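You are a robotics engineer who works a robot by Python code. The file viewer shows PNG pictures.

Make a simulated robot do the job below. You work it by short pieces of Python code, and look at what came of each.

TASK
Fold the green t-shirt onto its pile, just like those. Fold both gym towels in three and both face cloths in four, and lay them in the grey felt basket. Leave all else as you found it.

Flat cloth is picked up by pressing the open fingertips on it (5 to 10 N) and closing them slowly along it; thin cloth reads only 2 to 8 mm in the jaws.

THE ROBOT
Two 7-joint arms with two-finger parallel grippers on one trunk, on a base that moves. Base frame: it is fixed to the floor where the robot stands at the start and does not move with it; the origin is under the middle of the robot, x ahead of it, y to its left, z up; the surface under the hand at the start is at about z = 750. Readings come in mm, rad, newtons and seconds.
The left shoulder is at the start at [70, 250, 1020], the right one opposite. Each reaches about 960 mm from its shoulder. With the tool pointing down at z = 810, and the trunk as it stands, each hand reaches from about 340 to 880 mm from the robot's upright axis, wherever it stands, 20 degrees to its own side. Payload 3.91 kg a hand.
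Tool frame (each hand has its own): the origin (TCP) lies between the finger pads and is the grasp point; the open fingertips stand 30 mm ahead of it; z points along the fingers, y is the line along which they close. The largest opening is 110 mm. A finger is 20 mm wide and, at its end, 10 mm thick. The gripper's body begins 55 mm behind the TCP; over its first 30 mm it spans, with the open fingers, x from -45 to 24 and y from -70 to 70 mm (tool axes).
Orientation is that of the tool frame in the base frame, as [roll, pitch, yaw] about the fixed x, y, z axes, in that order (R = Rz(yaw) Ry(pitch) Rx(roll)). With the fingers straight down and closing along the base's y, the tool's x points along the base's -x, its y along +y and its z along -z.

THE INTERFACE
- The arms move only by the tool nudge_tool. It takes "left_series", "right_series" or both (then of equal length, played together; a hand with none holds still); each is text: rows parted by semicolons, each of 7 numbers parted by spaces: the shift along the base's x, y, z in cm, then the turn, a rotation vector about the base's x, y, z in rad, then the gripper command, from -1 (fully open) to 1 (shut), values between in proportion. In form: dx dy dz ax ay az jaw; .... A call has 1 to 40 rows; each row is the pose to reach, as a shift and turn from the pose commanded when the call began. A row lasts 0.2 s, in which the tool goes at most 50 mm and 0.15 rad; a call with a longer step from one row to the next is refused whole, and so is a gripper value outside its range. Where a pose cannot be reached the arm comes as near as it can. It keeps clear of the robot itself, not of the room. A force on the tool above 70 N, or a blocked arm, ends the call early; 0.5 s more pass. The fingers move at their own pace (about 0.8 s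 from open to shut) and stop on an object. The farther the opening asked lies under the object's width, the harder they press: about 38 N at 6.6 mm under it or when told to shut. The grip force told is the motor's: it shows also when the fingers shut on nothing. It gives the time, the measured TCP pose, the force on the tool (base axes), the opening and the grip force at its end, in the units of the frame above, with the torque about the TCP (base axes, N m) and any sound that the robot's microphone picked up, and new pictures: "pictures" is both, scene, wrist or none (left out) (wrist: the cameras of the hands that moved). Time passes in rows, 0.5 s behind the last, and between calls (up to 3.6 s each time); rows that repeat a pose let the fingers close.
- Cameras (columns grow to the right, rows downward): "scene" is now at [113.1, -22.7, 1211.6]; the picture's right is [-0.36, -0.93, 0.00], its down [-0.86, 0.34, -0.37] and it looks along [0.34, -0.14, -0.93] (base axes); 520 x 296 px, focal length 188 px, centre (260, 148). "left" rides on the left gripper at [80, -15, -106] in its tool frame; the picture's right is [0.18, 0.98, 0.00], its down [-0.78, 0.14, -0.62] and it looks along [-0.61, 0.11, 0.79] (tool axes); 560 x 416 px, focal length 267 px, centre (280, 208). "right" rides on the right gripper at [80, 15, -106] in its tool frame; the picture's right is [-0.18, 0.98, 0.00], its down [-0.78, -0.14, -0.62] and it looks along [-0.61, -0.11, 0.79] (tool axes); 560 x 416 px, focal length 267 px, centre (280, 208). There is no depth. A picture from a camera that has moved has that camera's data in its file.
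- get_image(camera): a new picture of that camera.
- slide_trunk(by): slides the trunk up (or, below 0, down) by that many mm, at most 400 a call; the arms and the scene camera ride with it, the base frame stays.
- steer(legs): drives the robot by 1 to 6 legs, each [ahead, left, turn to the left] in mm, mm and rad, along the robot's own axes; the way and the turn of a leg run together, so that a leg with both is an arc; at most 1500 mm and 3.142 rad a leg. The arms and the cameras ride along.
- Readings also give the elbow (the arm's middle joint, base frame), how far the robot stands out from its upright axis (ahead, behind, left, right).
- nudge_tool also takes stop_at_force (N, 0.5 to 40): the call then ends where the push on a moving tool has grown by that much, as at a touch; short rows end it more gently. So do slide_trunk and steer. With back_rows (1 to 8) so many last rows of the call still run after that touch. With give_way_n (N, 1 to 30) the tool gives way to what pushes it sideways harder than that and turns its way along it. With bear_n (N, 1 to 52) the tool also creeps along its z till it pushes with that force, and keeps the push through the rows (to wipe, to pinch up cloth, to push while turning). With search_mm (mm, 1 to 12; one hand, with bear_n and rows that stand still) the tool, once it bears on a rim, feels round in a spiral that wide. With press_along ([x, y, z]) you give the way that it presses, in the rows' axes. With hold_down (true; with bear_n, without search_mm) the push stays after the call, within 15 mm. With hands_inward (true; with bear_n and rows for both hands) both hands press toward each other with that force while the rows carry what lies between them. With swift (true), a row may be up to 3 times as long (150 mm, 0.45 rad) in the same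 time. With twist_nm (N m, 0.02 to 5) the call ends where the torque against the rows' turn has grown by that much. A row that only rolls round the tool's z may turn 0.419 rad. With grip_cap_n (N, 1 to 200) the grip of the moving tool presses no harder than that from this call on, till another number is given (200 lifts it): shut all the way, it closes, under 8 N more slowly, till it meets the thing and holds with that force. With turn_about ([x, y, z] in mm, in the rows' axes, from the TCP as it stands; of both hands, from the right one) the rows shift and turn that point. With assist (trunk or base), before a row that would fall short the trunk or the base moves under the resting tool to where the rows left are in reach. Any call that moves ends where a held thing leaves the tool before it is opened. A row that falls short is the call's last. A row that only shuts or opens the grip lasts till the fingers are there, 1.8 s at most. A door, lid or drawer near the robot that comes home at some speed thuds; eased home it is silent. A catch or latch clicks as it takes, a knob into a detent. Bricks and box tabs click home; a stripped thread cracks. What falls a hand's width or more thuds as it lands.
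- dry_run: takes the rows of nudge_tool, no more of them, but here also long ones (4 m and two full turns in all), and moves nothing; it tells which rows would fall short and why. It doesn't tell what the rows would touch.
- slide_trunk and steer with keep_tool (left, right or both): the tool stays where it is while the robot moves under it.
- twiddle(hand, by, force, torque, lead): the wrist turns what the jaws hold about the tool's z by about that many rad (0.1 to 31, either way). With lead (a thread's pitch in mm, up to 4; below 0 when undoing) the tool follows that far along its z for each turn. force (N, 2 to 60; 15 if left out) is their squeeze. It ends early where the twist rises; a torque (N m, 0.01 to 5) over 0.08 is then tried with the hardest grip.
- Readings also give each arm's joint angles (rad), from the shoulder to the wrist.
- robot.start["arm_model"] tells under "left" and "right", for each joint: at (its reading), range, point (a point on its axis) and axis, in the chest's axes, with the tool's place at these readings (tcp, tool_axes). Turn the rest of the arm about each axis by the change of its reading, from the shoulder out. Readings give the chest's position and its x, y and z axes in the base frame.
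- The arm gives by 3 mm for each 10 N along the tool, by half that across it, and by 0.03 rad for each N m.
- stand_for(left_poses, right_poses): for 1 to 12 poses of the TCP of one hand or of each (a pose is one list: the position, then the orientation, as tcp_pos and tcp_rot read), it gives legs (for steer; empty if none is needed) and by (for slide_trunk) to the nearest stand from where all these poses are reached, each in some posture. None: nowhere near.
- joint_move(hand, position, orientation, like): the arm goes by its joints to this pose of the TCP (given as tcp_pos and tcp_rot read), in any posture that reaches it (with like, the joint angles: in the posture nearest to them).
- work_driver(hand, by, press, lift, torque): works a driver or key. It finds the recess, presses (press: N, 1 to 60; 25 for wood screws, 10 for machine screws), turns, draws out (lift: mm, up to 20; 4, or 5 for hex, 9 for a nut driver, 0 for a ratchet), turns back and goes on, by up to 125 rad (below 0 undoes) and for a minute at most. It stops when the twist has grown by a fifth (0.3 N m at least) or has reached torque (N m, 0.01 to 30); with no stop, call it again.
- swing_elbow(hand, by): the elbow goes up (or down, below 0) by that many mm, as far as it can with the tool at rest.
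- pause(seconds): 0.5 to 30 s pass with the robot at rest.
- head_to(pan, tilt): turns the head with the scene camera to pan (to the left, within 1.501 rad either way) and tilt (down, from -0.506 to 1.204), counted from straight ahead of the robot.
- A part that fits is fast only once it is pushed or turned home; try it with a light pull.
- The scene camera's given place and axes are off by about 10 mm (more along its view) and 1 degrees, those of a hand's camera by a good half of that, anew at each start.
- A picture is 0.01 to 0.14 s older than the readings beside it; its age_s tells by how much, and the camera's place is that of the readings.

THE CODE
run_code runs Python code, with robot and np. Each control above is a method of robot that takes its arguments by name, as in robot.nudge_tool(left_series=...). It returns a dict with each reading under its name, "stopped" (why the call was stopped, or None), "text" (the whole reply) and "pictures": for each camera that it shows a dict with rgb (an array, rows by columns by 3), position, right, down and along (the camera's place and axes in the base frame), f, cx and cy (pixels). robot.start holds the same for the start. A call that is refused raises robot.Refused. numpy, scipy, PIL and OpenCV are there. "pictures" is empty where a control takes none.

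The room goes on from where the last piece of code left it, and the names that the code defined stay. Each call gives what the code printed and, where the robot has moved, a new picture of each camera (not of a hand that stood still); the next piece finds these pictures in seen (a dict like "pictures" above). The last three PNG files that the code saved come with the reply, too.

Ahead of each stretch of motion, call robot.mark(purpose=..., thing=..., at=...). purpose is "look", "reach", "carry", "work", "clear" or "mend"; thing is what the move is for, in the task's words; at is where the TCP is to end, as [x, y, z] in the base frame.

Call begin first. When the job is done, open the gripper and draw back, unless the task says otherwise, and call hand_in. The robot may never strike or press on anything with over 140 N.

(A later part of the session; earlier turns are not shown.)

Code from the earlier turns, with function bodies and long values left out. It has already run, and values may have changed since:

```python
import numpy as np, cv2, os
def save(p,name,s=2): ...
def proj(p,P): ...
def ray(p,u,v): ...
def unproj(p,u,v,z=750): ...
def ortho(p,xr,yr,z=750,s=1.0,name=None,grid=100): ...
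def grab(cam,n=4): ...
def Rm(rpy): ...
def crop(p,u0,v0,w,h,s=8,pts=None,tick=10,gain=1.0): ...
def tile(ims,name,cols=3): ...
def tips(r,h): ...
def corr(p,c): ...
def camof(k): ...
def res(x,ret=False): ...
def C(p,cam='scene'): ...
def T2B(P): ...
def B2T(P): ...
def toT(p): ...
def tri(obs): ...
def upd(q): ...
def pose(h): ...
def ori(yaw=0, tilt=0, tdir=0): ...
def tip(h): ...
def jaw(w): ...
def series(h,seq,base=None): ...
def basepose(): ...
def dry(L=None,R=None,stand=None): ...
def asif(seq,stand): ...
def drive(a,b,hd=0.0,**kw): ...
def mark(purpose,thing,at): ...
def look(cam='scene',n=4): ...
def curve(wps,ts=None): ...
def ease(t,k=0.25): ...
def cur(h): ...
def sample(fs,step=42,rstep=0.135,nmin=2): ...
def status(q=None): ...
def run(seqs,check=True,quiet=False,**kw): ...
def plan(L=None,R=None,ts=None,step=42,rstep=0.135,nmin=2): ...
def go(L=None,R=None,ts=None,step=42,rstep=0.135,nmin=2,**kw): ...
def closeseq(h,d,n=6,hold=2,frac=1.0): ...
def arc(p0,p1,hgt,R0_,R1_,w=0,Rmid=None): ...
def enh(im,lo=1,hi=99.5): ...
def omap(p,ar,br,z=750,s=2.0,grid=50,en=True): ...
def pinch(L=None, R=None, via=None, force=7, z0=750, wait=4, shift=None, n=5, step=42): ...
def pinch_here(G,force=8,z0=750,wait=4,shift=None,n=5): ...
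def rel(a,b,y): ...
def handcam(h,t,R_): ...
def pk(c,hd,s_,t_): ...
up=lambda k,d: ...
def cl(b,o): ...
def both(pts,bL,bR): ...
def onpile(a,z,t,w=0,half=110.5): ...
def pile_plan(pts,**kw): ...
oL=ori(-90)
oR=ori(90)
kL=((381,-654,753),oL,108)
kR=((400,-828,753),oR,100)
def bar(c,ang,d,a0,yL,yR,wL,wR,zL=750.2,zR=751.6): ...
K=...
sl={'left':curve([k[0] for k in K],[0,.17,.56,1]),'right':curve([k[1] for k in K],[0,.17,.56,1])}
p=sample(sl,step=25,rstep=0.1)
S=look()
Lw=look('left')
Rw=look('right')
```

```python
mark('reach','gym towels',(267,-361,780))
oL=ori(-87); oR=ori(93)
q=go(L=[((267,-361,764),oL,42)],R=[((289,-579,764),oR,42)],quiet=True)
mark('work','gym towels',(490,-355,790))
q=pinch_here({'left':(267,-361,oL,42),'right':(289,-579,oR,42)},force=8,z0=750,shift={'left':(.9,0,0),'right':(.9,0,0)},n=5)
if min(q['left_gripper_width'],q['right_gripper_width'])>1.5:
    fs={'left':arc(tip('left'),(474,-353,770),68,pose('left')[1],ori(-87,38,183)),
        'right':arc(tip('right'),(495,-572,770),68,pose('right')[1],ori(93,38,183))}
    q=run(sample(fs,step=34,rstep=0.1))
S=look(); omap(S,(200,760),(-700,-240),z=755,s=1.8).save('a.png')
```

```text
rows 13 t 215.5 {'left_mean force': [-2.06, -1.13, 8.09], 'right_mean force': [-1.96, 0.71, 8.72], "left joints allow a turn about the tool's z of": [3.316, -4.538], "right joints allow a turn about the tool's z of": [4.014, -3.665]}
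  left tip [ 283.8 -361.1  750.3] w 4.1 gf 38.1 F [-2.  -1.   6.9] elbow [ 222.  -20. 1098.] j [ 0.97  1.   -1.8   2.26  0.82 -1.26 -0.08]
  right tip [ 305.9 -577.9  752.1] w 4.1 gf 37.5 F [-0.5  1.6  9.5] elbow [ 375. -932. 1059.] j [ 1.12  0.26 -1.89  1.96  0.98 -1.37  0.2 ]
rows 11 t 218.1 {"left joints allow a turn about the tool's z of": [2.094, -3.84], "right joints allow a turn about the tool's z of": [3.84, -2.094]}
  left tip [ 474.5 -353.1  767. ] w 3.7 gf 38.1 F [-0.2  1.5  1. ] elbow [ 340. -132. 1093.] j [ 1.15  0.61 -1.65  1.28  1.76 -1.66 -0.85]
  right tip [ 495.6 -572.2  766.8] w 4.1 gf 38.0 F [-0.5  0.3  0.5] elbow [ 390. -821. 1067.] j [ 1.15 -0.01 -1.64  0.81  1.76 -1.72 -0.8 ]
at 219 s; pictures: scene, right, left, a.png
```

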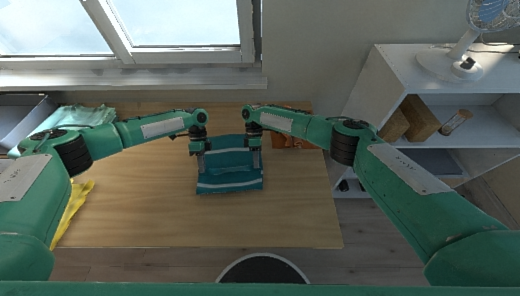

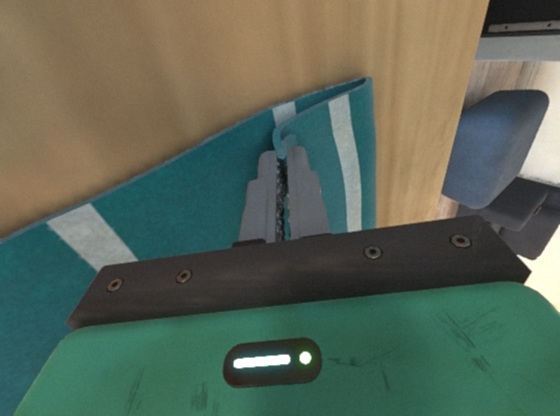

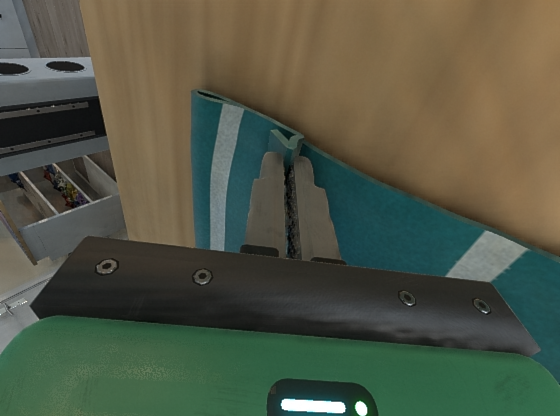

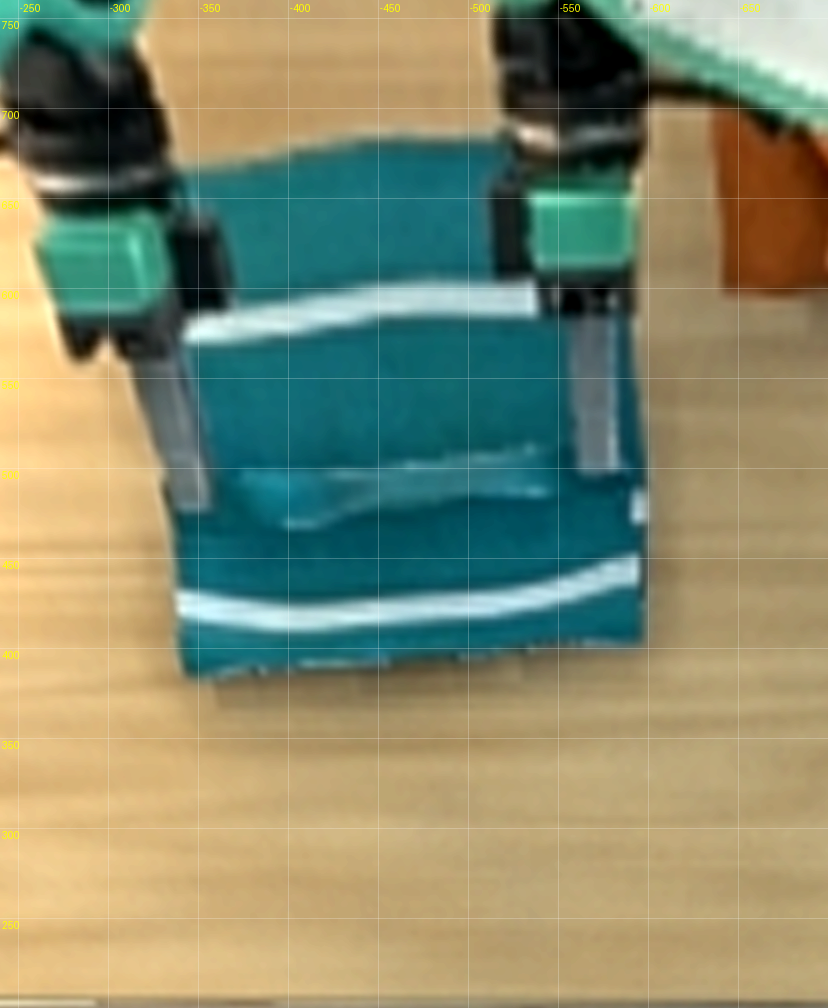

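```python
def release_seq(h,yaw,hd,tilt0=38,zs=760,sweep=72,after=None,w=36):
    # hd: heading (deg) in which the flap was carried
    t=tip(h); u=np.array([np.cos(np.radians(hd)),np.sin(np.radians(hd)),0.]); z0=t[2]
    P=lambda d,z:np.r_[(t+u*d)[:2],z]; O=lambda tl:ori(yaw,tl,hd+180)
    s=[(P(2,z0),O(tilt0),0),(P(3,z0+1),O(tilt0-1),14),(P(5,zs+9),O(tilt0-3),26),(P(9,zs+10),O(tilt0-8),w)]
    return s,[s[-1],(P(32,zs+2),O(10),w),(P(sweep,zs),O(0),w)]+list(after or [])
def release(spec,step=28,rstep=0.11):
    o={h:release_seq(h,**k) for h,k in spec.items()}
    p=sample({h:curve(o[h][1]) for h in o},step=step,rstep=rstep)
    return run({h:o[h][0]+p[h] for h in o})
mark('clear','gym towels',(640,-347,830))
q=release({'left':dict(yaw=-87,hd=3,after=[((580,-349,785),oL,40),((640,-347,805),oL,42)]),'right':dict(yaw=93,hd=3,after=[((600,-568,785),oR,40),((660,-568,805),oR,42)])})
S=look(); Lw=look('left'); Rw=look('right')
tile([omap(S,(340,760),(-700,-240),z=755,s=1.5),omap(Lw,(500,720),(-520,-300),z=753,s=2.6),omap(Rw,(500,720),(-640,-420),z=753,s=2.6)],'a.png',3)
```

```text
rows 17 t 222.6 {"left joints allow a turn about the tool's z of": [2.094, -3.84], "right joints allow a turn about the tool's z of": [3.84, -2.094]}
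  left tip [ 640.3 -346.8  804.9] w 40.8 gf 0.0 F [ 0.2 -0.1 -0.2] elbow [ 355. -131. 1133.] j [ 1.27  0.62 -1.62  1.29  1.39 -1.3  -0.81]
  right tip [ 659.9 -569.   804.6] w 41.8 gf 0.1 F [-0.2  0.2  0.1] elbow [ 411. -830. 1125.] j [ 1.3   0.01 -1.68  0.86  1.43 -1.32 -0.75]
at 223 s; pictures: scene, right, left
```

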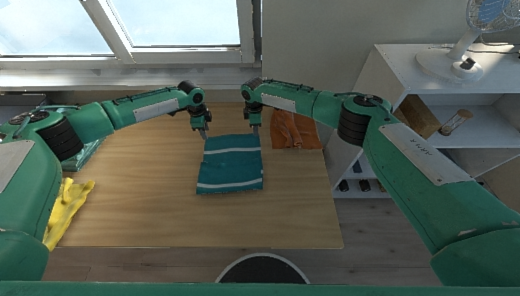

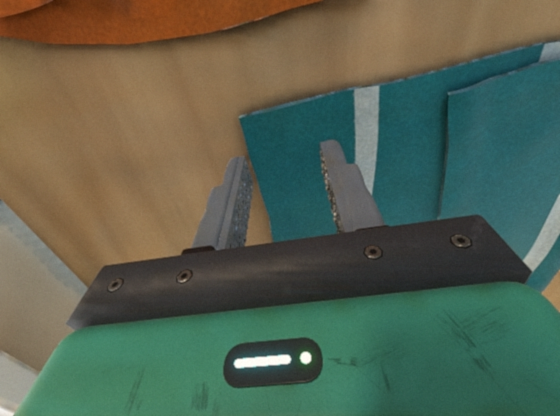

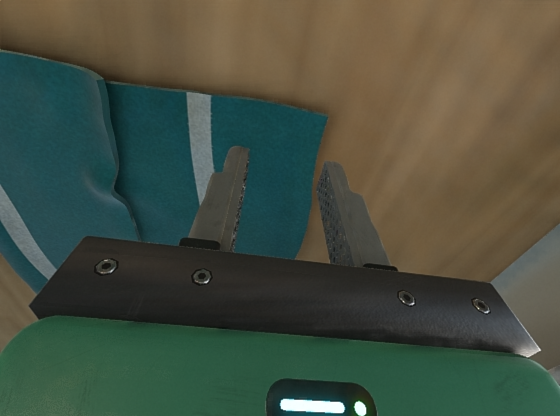

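View /workdir/runs/start0/a.png

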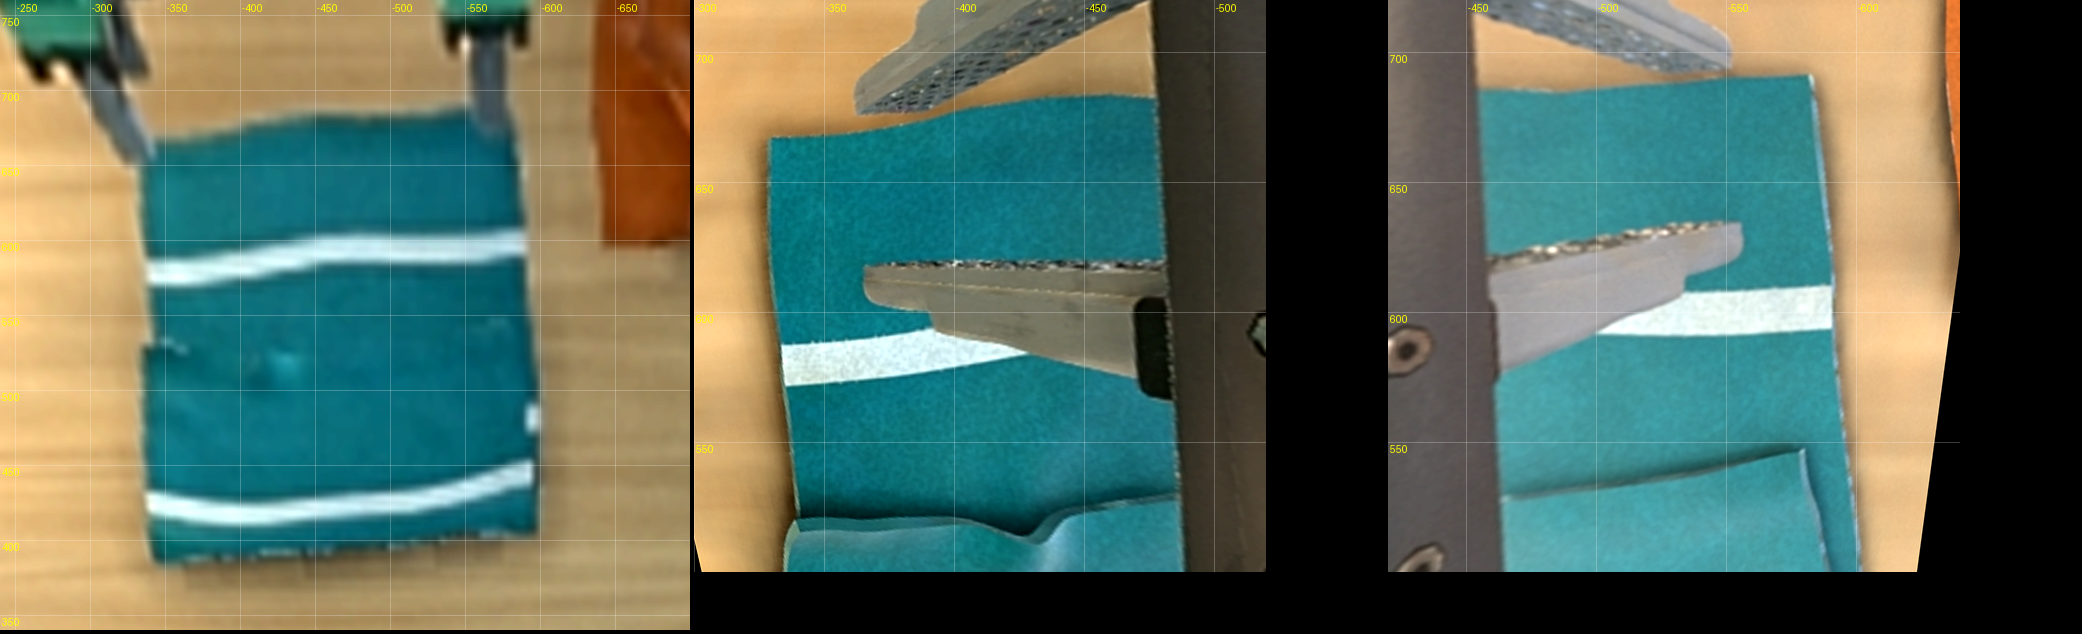

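```python
mark('reach','gym towels',(640,-342,780))
q=go(L=[((640,-342,764),oL,42)],R=[((662,-570,764),oR,42)],quiet=True)
mark('work','gym towels',(415,-352,795))
q=pinch_here({'left':(640,-342,oL,42),'right':(662,-570,oR,42)},force=8,z0=750,shift={'left':(-.9,0,0),'right':(-.9,0,0)},n=5)
if min(q['left_gripper_width'],q['right_gripper_width'])>1.5:
    fs={'left':arc(tip('left'),(433,-352,774),70,pose('left')[1],ori(-87,38,3)),
        'right':arc(tip('right'),(458,-581,774),70,pose('right')[1],ori(93,38,3))}
    q=run(sample(fs,step=34,rstep=0.1))
S=look(); omap(S,(340,760),(-700,-240),z=760,s=1.8).save('a.png')
```

```text
rows 13 t 226.5 {'left_mean force': [2.03, 0.1, 7.91], 'right_mean force': [2.03, 0.9, 8.13], "left joints allow a turn about the tool's z of": [2.094, -3.84], "right joints allow a turn about the tool's z of": [3.84, -2.269]}
  left tip [ 623.5 -342.6  749.3] w 4.1 gf 38.6 F [ 1.7 -0.3  8.2] elbow [ 344. -131. 1104.] j [ 1.18  0.61 -1.62  1.27  1.33 -1.21 -0.8 ]
  right tip [ 645.3 -570.5  751.3] w 4.1 gf 38.6 F [2.7 0.  8.3] elbow [ 400. -829. 1092.] j [ 1.22  0.   -1.68  0.84  1.36 -1.25 -0.74]
rows 12 t 229.4 {"left joints allow a turn about the tool's z of": [3.665, -4.538], "right joints allow a turn about the tool's z of": [4.014, -4.014]}
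  left tip [ 431.4 -350.8  770. ] w 3.7 gf 38.1 F [ 1.  -1.3  0.2] elbow [ 217.  -23. 1083.] j [ 0.9   0.98 -1.76  2.18  0.09 -1.23  0.12]
  right tip [ 457.  -581.7  770.4] w 3.7 gf 37.7 F [ 0.1 -0.   0. ] elbow [ 383. -931. 1076.] j [ 1.18  0.26 -1.99  1.9   0.35 -1.42  0.35]
at 229 s; pictures: scene, right, left, a.png
```

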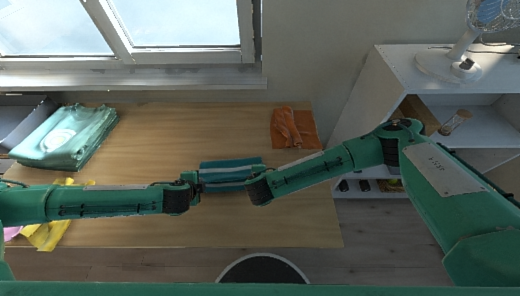

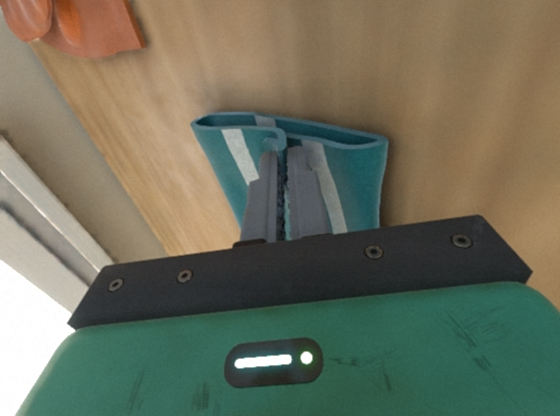

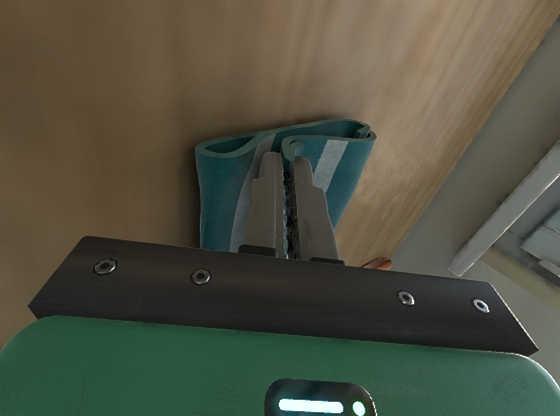

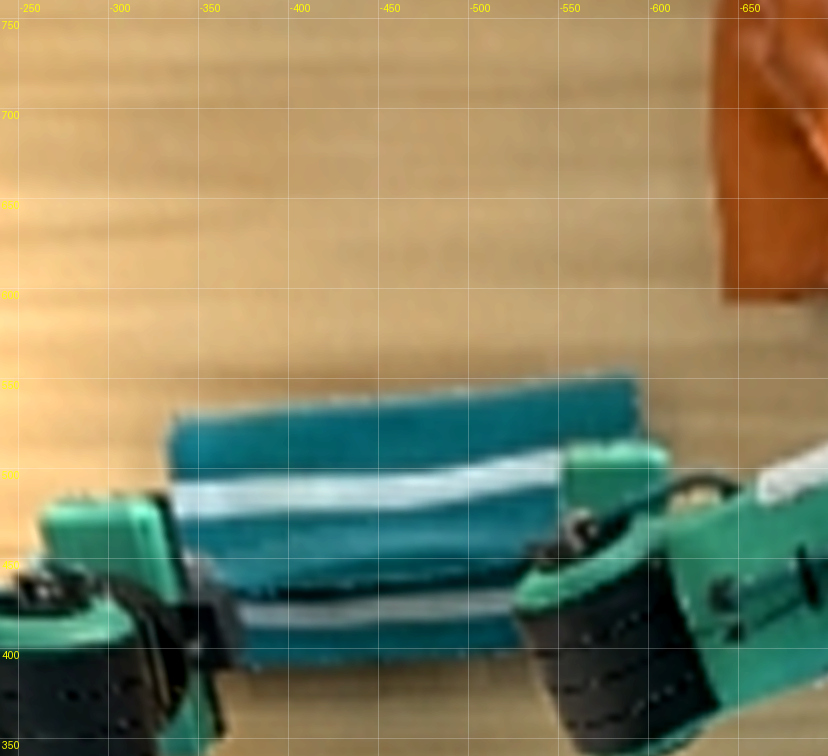

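```python
mark('clear','gym towels',(455,-362,840))
q=release({'left':dict(yaw=-87,hd=183,zs=766,sweep=66,after=[((365,-354,795),ori(-82),40),((445,-360,825),ori(4),46)]),'right':dict(yaw=93,hd=183,zs=766,sweep=66,after=[((390,-582,795),ori(88),40),((465,-568,825),ori(4),46)])})
S=look(); Lw=look('left'); Rw=look('right')
tile([omap(p_,(340,600),(-640,-290),z=760,s=1.8) for p_ in(S,Lw,Rw)],'b.png',3)
```

```text
rows 31 t 235.9 {"left joints allow a turn about the tool's z of": [4.189, -1.92], "right joints allow a turn about the tool's z of": [2.094, -4.363]}
  left tip [ 445.5 -361.2  825.4] w 46.6 gf 0.1 F [ 0.   0.1 -0.2] elbow [ 264.  -43. 1110.] j [ 1.07  0.91 -1.48  2.    1.17 -1.42  1.18]
  right tip [ 464.5 -568.1  825.2] w 46.2 gf 0.1 F [-0.3  0.4  0.5] elbow [ 380. -930. 1068.] j [ 1.13  0.26 -1.53  1.66  1.14 -1.54  1.32]
at 236 s; pictures: scene, right, left, b.png
```

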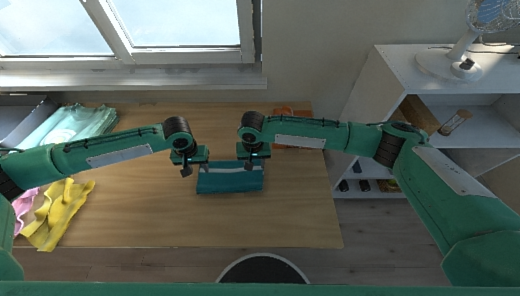

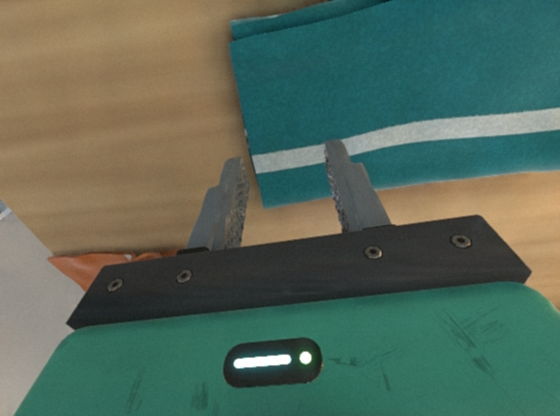

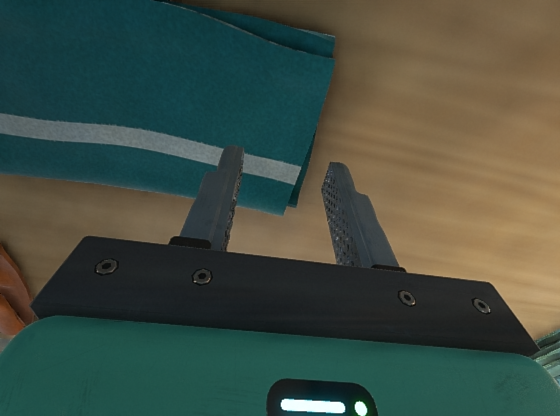

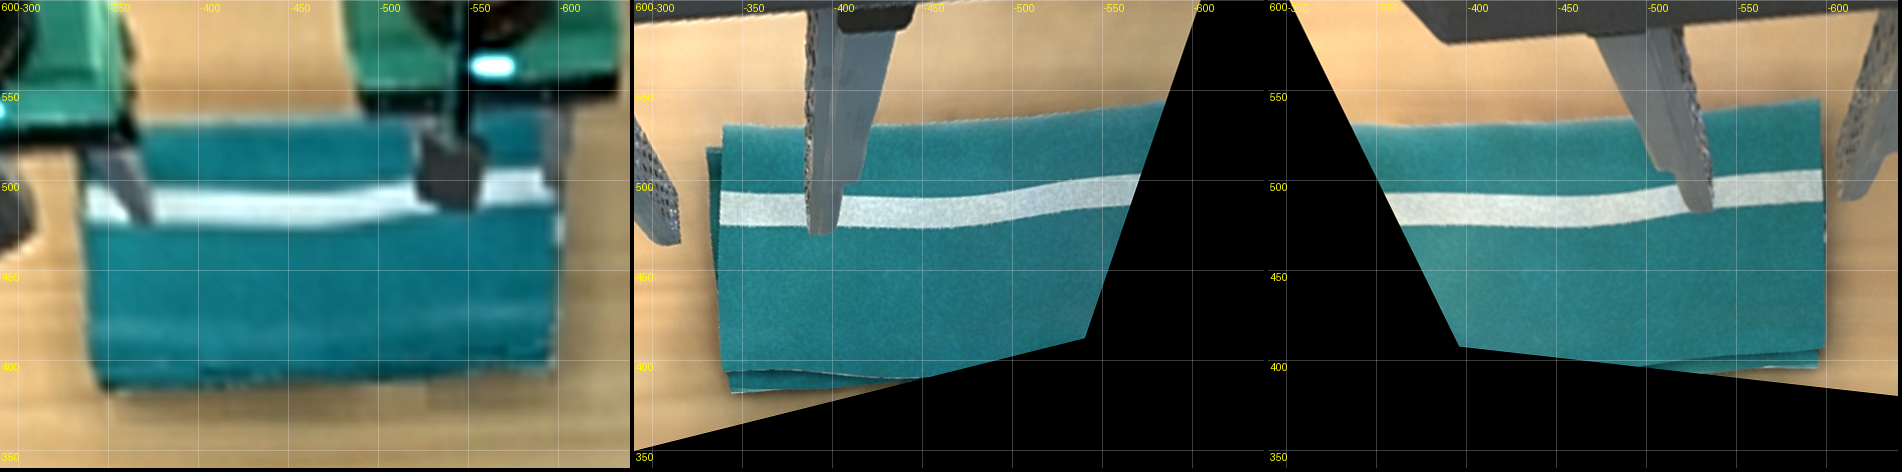

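```python
mark('reach','gym towels',(456,-370,786))
o3=ori(3)
q=go(L=[((455,-370,790),o3,50),((456,-370,772),o3,50)],R=[((469,-565,790),o3,50),((470,-565,772),o3,50)],quiet=True)
q=pinch_here({'left':(456,-370,o3,50),'right':(470,-565,o3,50)},force=9,z0=755,shift={'left':(0,-.85,0),'right':(0,.85,0)},n=6)
S=look(); save(S,'a.png',3)
```

```text
rows 14 t 239.9 {'left_mean force': [-1.19, 2.43, 8.63], 'right_mean force': [0.31, -3.19, 10.95], "left joints allow a turn about the tool's z of": [4.363, -2.967], "right joints allow a turn about the tool's z of": [2.269, -4.363]}
  left tip [ 456.9 -389.7  755.8] w 11.6 gf 38.3 F [-0.1  3.3  9.9] elbow [ 280.  -77. 1071.] j [ 0.99  0.78 -1.52  1.84  1.06 -1.34  1.16]
  right tip [ 470.7 -547.1  759.3] w 10.9 gf 38.0 F [-0.9 -2.6  9.7] elbow [ 371. -901. 1038.] j [ 1.05  0.18 -1.58  1.5   1.07 -1.44  1.3 ]
at 240 s; pictures: scene, right, left, a.png
```

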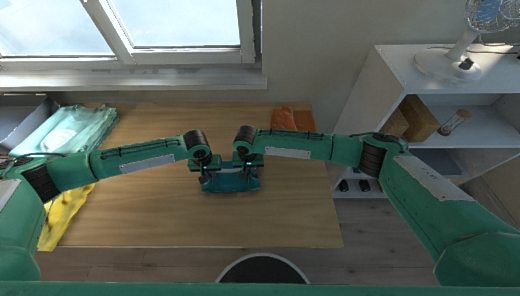

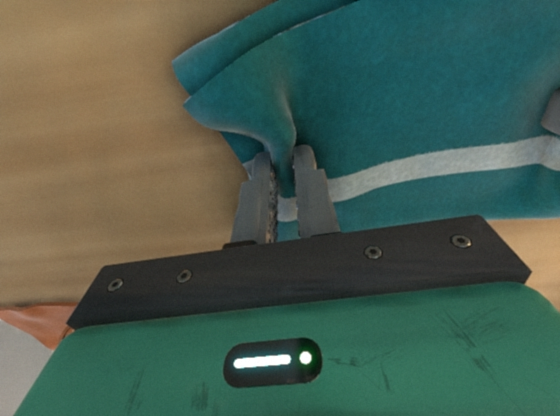

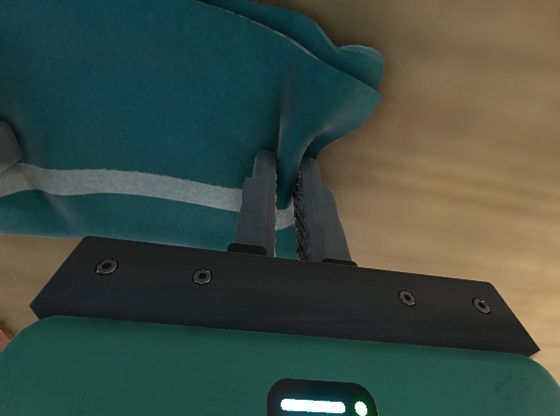

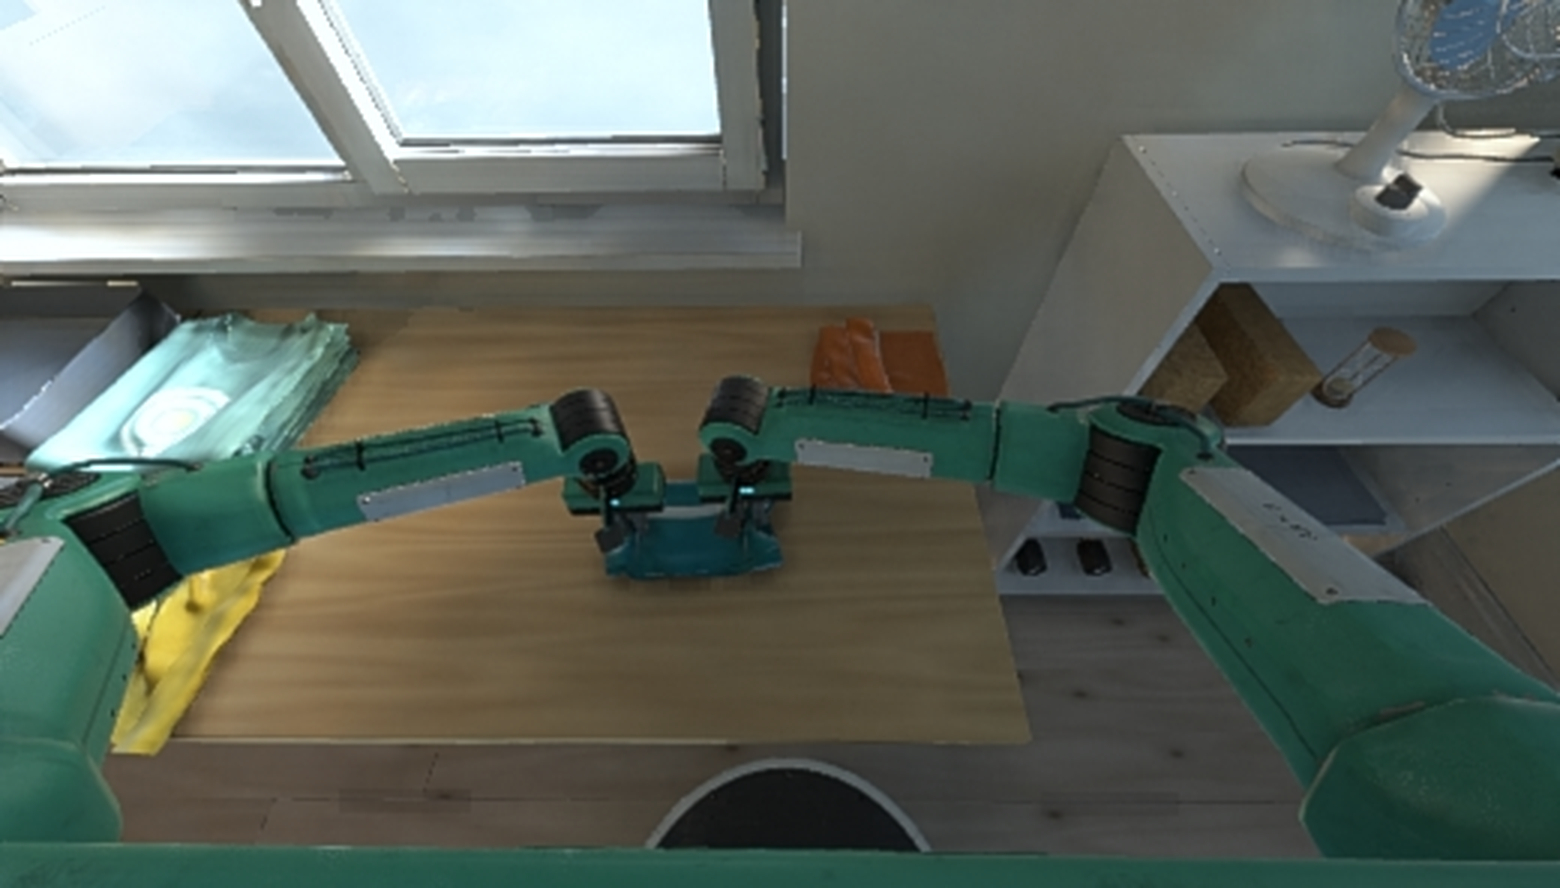

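```python
mark('carry','gym towels',(520,-510,950))
tl,tr=tip('left'),tip('right'); dd=np.linalg.norm((tl-tr)[:2]); print(dd)
o0=ori(-2)
q=go(L=[(tl+[2,-2,50],o3,0),((540,-591+dd/2,915),o0,0)],R=[(tr+[2,-2,47],o3,0),((540,-591-dd/2,915),o0,0)],quiet=True)
mark('carry','gym towels',(680,780,945))
drive(95,700,0); status()
S=look(); Lw=look('left'); Rw=look('right'); save(S,'a.png',3)
tile([omap(S,(530,960),(460,940),z=z_,s=1.7) for z_ in(750,820)],'b.png',2)
```

```text
158.01580809437382
drive None [ 93.022 668.138   0.006]
  left tip [670.7 758.6 911.4] w 11.2 gf 38.3 F [ 0.3 -0.1  0.1] elbow [ 504. 1092. 1120.] j [ 1.24  0.48 -1.4   1.69  1.29 -1.62  1.14]
  right tip [673.2 601.9 911.1] w 10.5 gf 37.7 F [-0.3  0.6 -0.2] elbow [ 513.  265. 1119.] j [ 1.24  0.45 -1.4   1.67  1.28 -1.62  1.21]
at 249 s; pictures: scene, right, left, a.png, b.png
```

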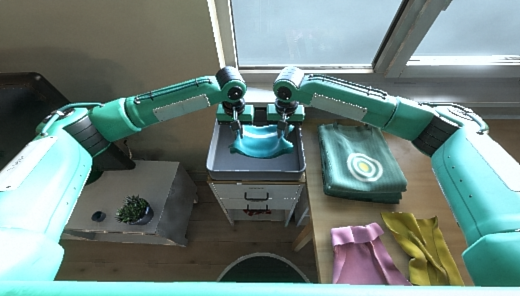

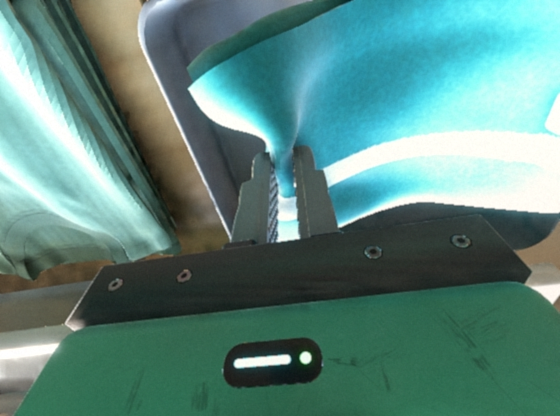

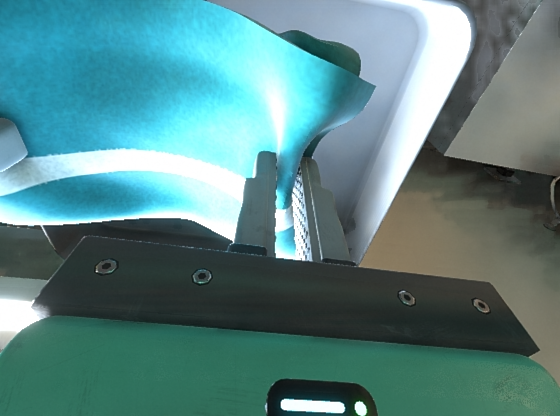

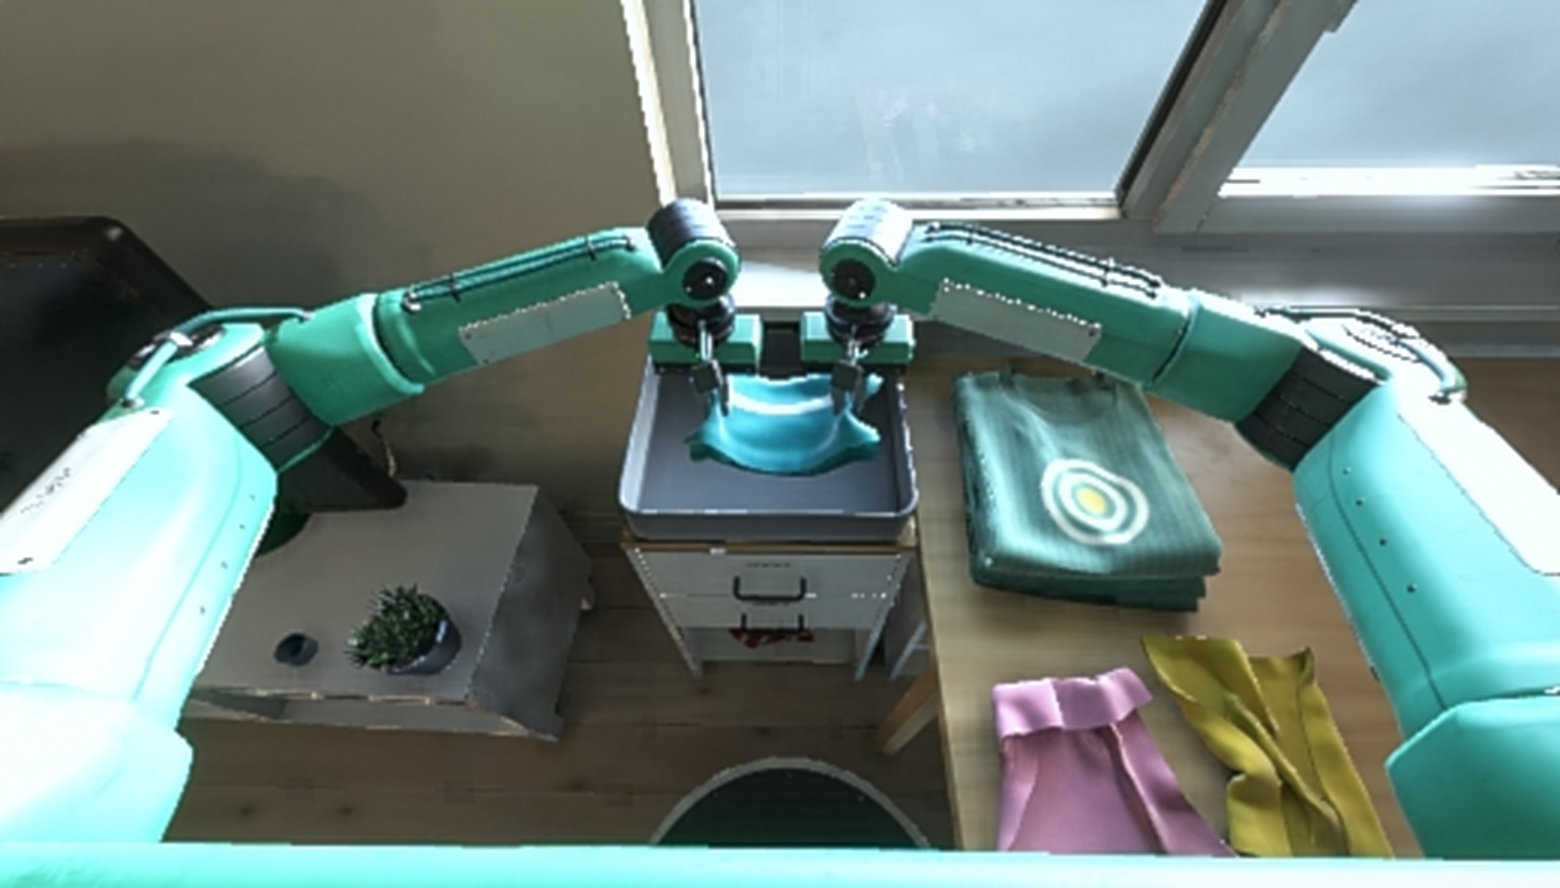

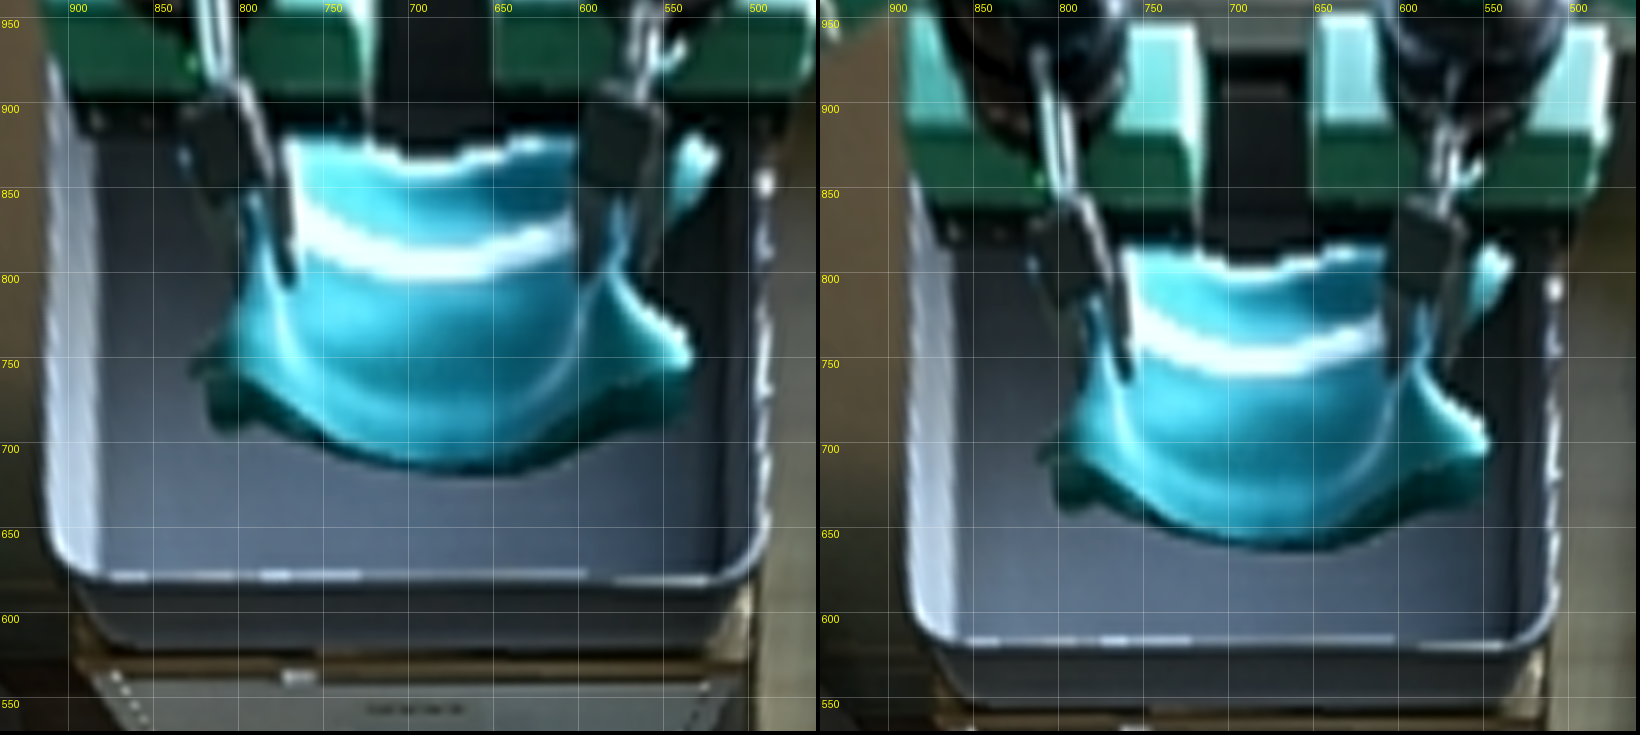

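```python
mark('carry','gym towels',(815,780,787))
oz=ori(0)
def lay2(a,bc,zf,dd,oL=oz,oR=oz):
    bL,bR=bc+dd/2,bc-dd/2
    q=go(L=[((a-25,bL,880),oL,0),((a-4,bL,zf+50),oL,0),((a,bL,zf+14),oL,0)],R=[((a-25,bR,880),oR,0),((a-4,bR,zf+50),oR,0),((a,bR,zf+14),oR,0)],step=32,quiet=True)
    if q['stopped']: return q
    s={}
    for h,b,sg,o in(('left',bL,1,oL),('right',bR,-1,oR)):
        s[h]=[((a,b,zf+9),o,0)]+[((a,b,zf+6),o,0)]*3+[((a,b+sg*.9*(w-11)/2,zf+6),o,w) for w in(16,24,32,40,48,54,54)]
    return run(s,bear_n=4)
q=lay2(814,700,752,158)
```

```text
rows 11 t 254.7 {"left joints allow a turn about the tool's z of": [3.665, -2.443], "right joints allow a turn about the tool's z of": [2.443, -3.665]}
  left tip [814.4 797.4 760.6] w 54.7 gf 0.9 F [-0.1 -2.   3.1] elbow [ 515. 1005. 1070.] j [ 1.13  0.26 -1.4   0.92  1.2  -1.35  0.66]
  right tip [813.4 602.3 763.3] w 54.1 gf 0.4 F [-0.5  2.1  2.3] elbow [ 526.  380. 1072.] j [ 1.14  0.15 -1.41  0.85  1.2  -1.36  0.7 ]
at 255 s; pictures: scene, right, left
```

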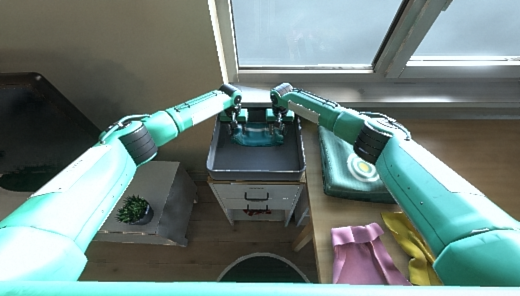

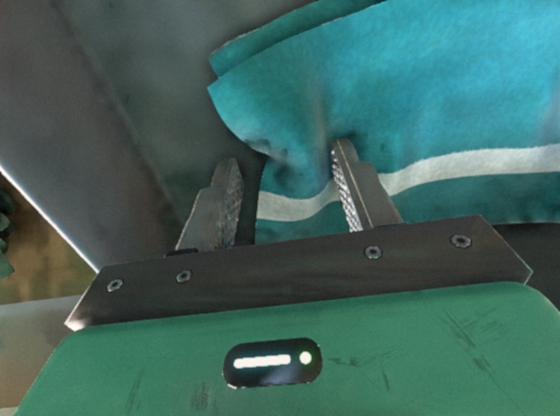

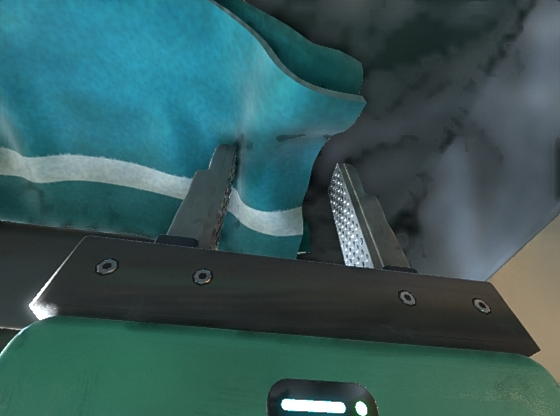

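```python
mark('clear','gym towels',(700,830,960))
tl,tr=tip('left'),tip('right')
q=go(L=[(tl+[0,6,2],oz,52),(tl+[0,34,2],oz,32),(tl+[-3,38,30],oz,32),((770,825,880),oz,50),((690,820,925),oz,70)],
     R=[(tr+[0,-6,2],oz,52),(tr+[0,-34,2],oz,32),(tr+[-3,-38,30],oz,32),((770,570,880),oz,50),((690,550,925),oz,70)],step=26)
S=look(); Lw=look('left'); Rw=look('right')
tile([omap(p_,(560,930),(490,910),z=765,s=1.5) for p_ in(S,Lw,Rw)],'b.png',3)
```

```text
rows 14 t 258.2 {"left joints allow a turn about the tool's z of": [4.014, -2.094], "right joints allow a turn about the tool's z of": [2.094, -4.014]}
  left tip [690.3 821.1 924.1] w 69.7 gf 0.1 F [ 0.1 -0.1  0. ] elbow [ 483. 1130. 1124.] j [ 1.23  0.59 -1.33  1.69  1.29 -1.65  1.04]
  right tip [689.9 549.1 924.1] w 69.7 gf 0.0 F [-0.5  0.1  0.4] elbow [ 497.  231. 1122.] j [ 1.24  0.55 -1.34  1.68  1.28 -1.65  1.09]
at 258 s; pictures: scene, right, left, b.png
```

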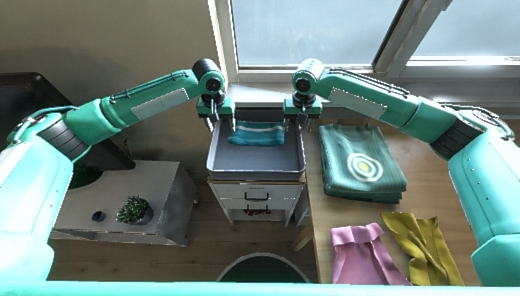

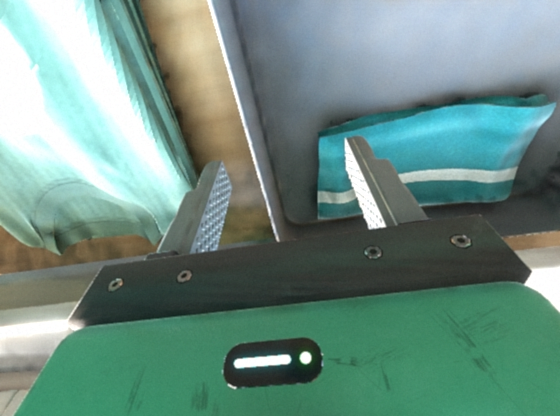

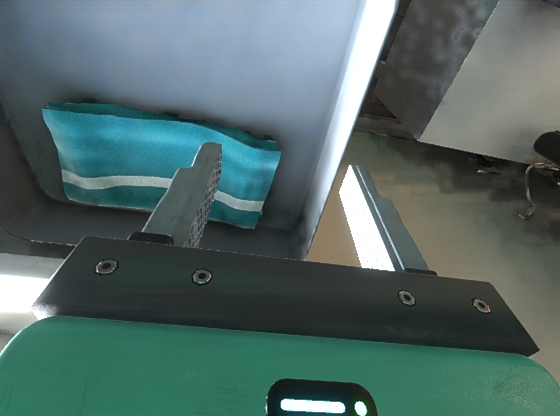

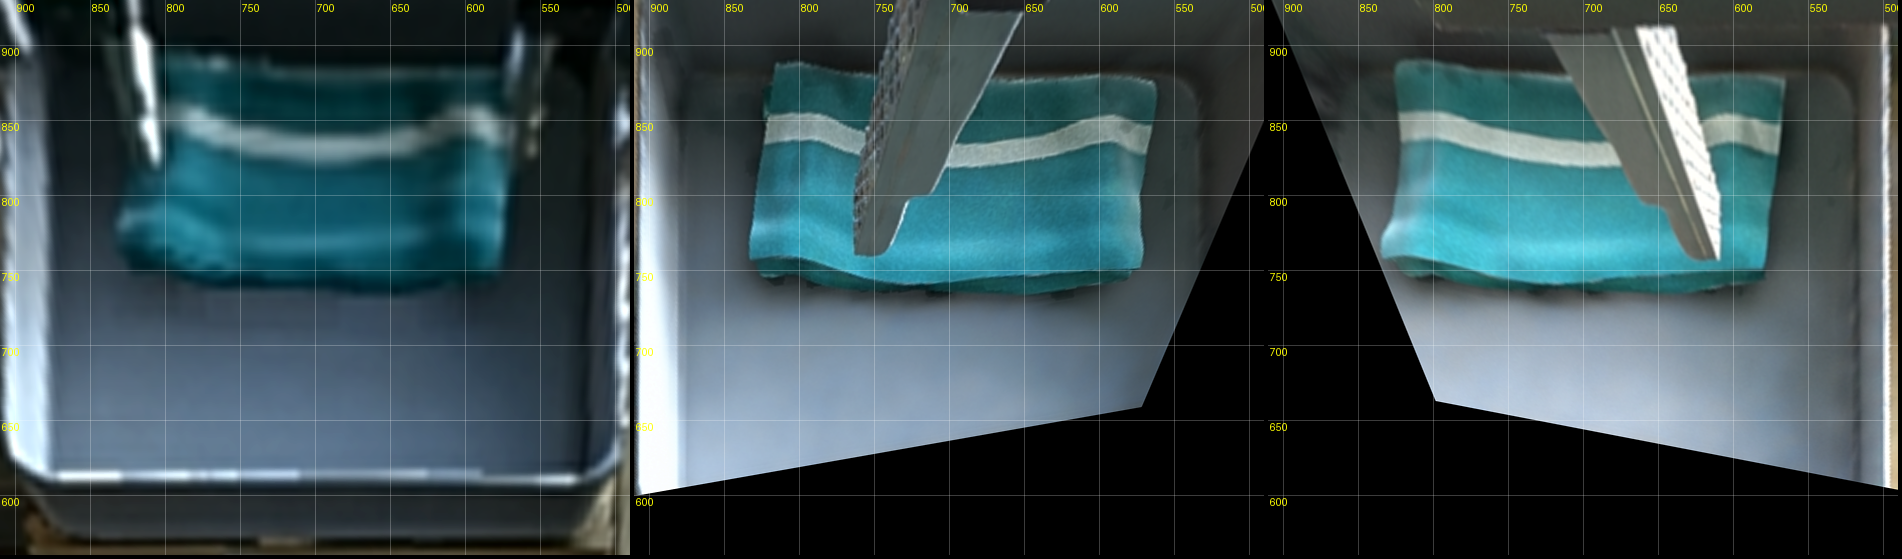

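```python
mark('reach','gym towels',(695,-653,800))
drive(-15,-620,0)
oL=ori(-90); oR=ori(90)
q=go(L=[((695,-640,815),oL,100)],R=[((720,-835,815),oR,100)])
S=look(); Lw=look('left'); Rw=look('right')
tile([omap(p_,(560,920),(-920,-560),z=753,s=1.8) for p_ in(S,Lw,Rw)],'b.png',3)
```

```text
drive None [ -39.017 -598.29    -0.03 ]
rows 16 t 269.0 {"left joints allow a turn about the tool's z of": [2.094, -3.84], "right joints allow a turn about the tool's z of": [4.189, -1.745]}
  left tip [ 695.  -640.6  815.5] w 99.6 gf 0.1 F [ 0.2 -0.1 -0.2] elbow [ 419. -398. 1112.] j [ 1.25 -0.04 -1.49  0.7   1.29 -1.38 -0.79]
  right tip [ 719.8 -835.1  815.7] w 99.6 gf 0.0 F [-0.4  0.4  0.3] elbow [ 383. -983. 1115.] j [ 1.25  0.36 -1.45  0.86  1.33 -1.37 -1.09]
at 269 s; pictures: scene, right, left, b.png
```

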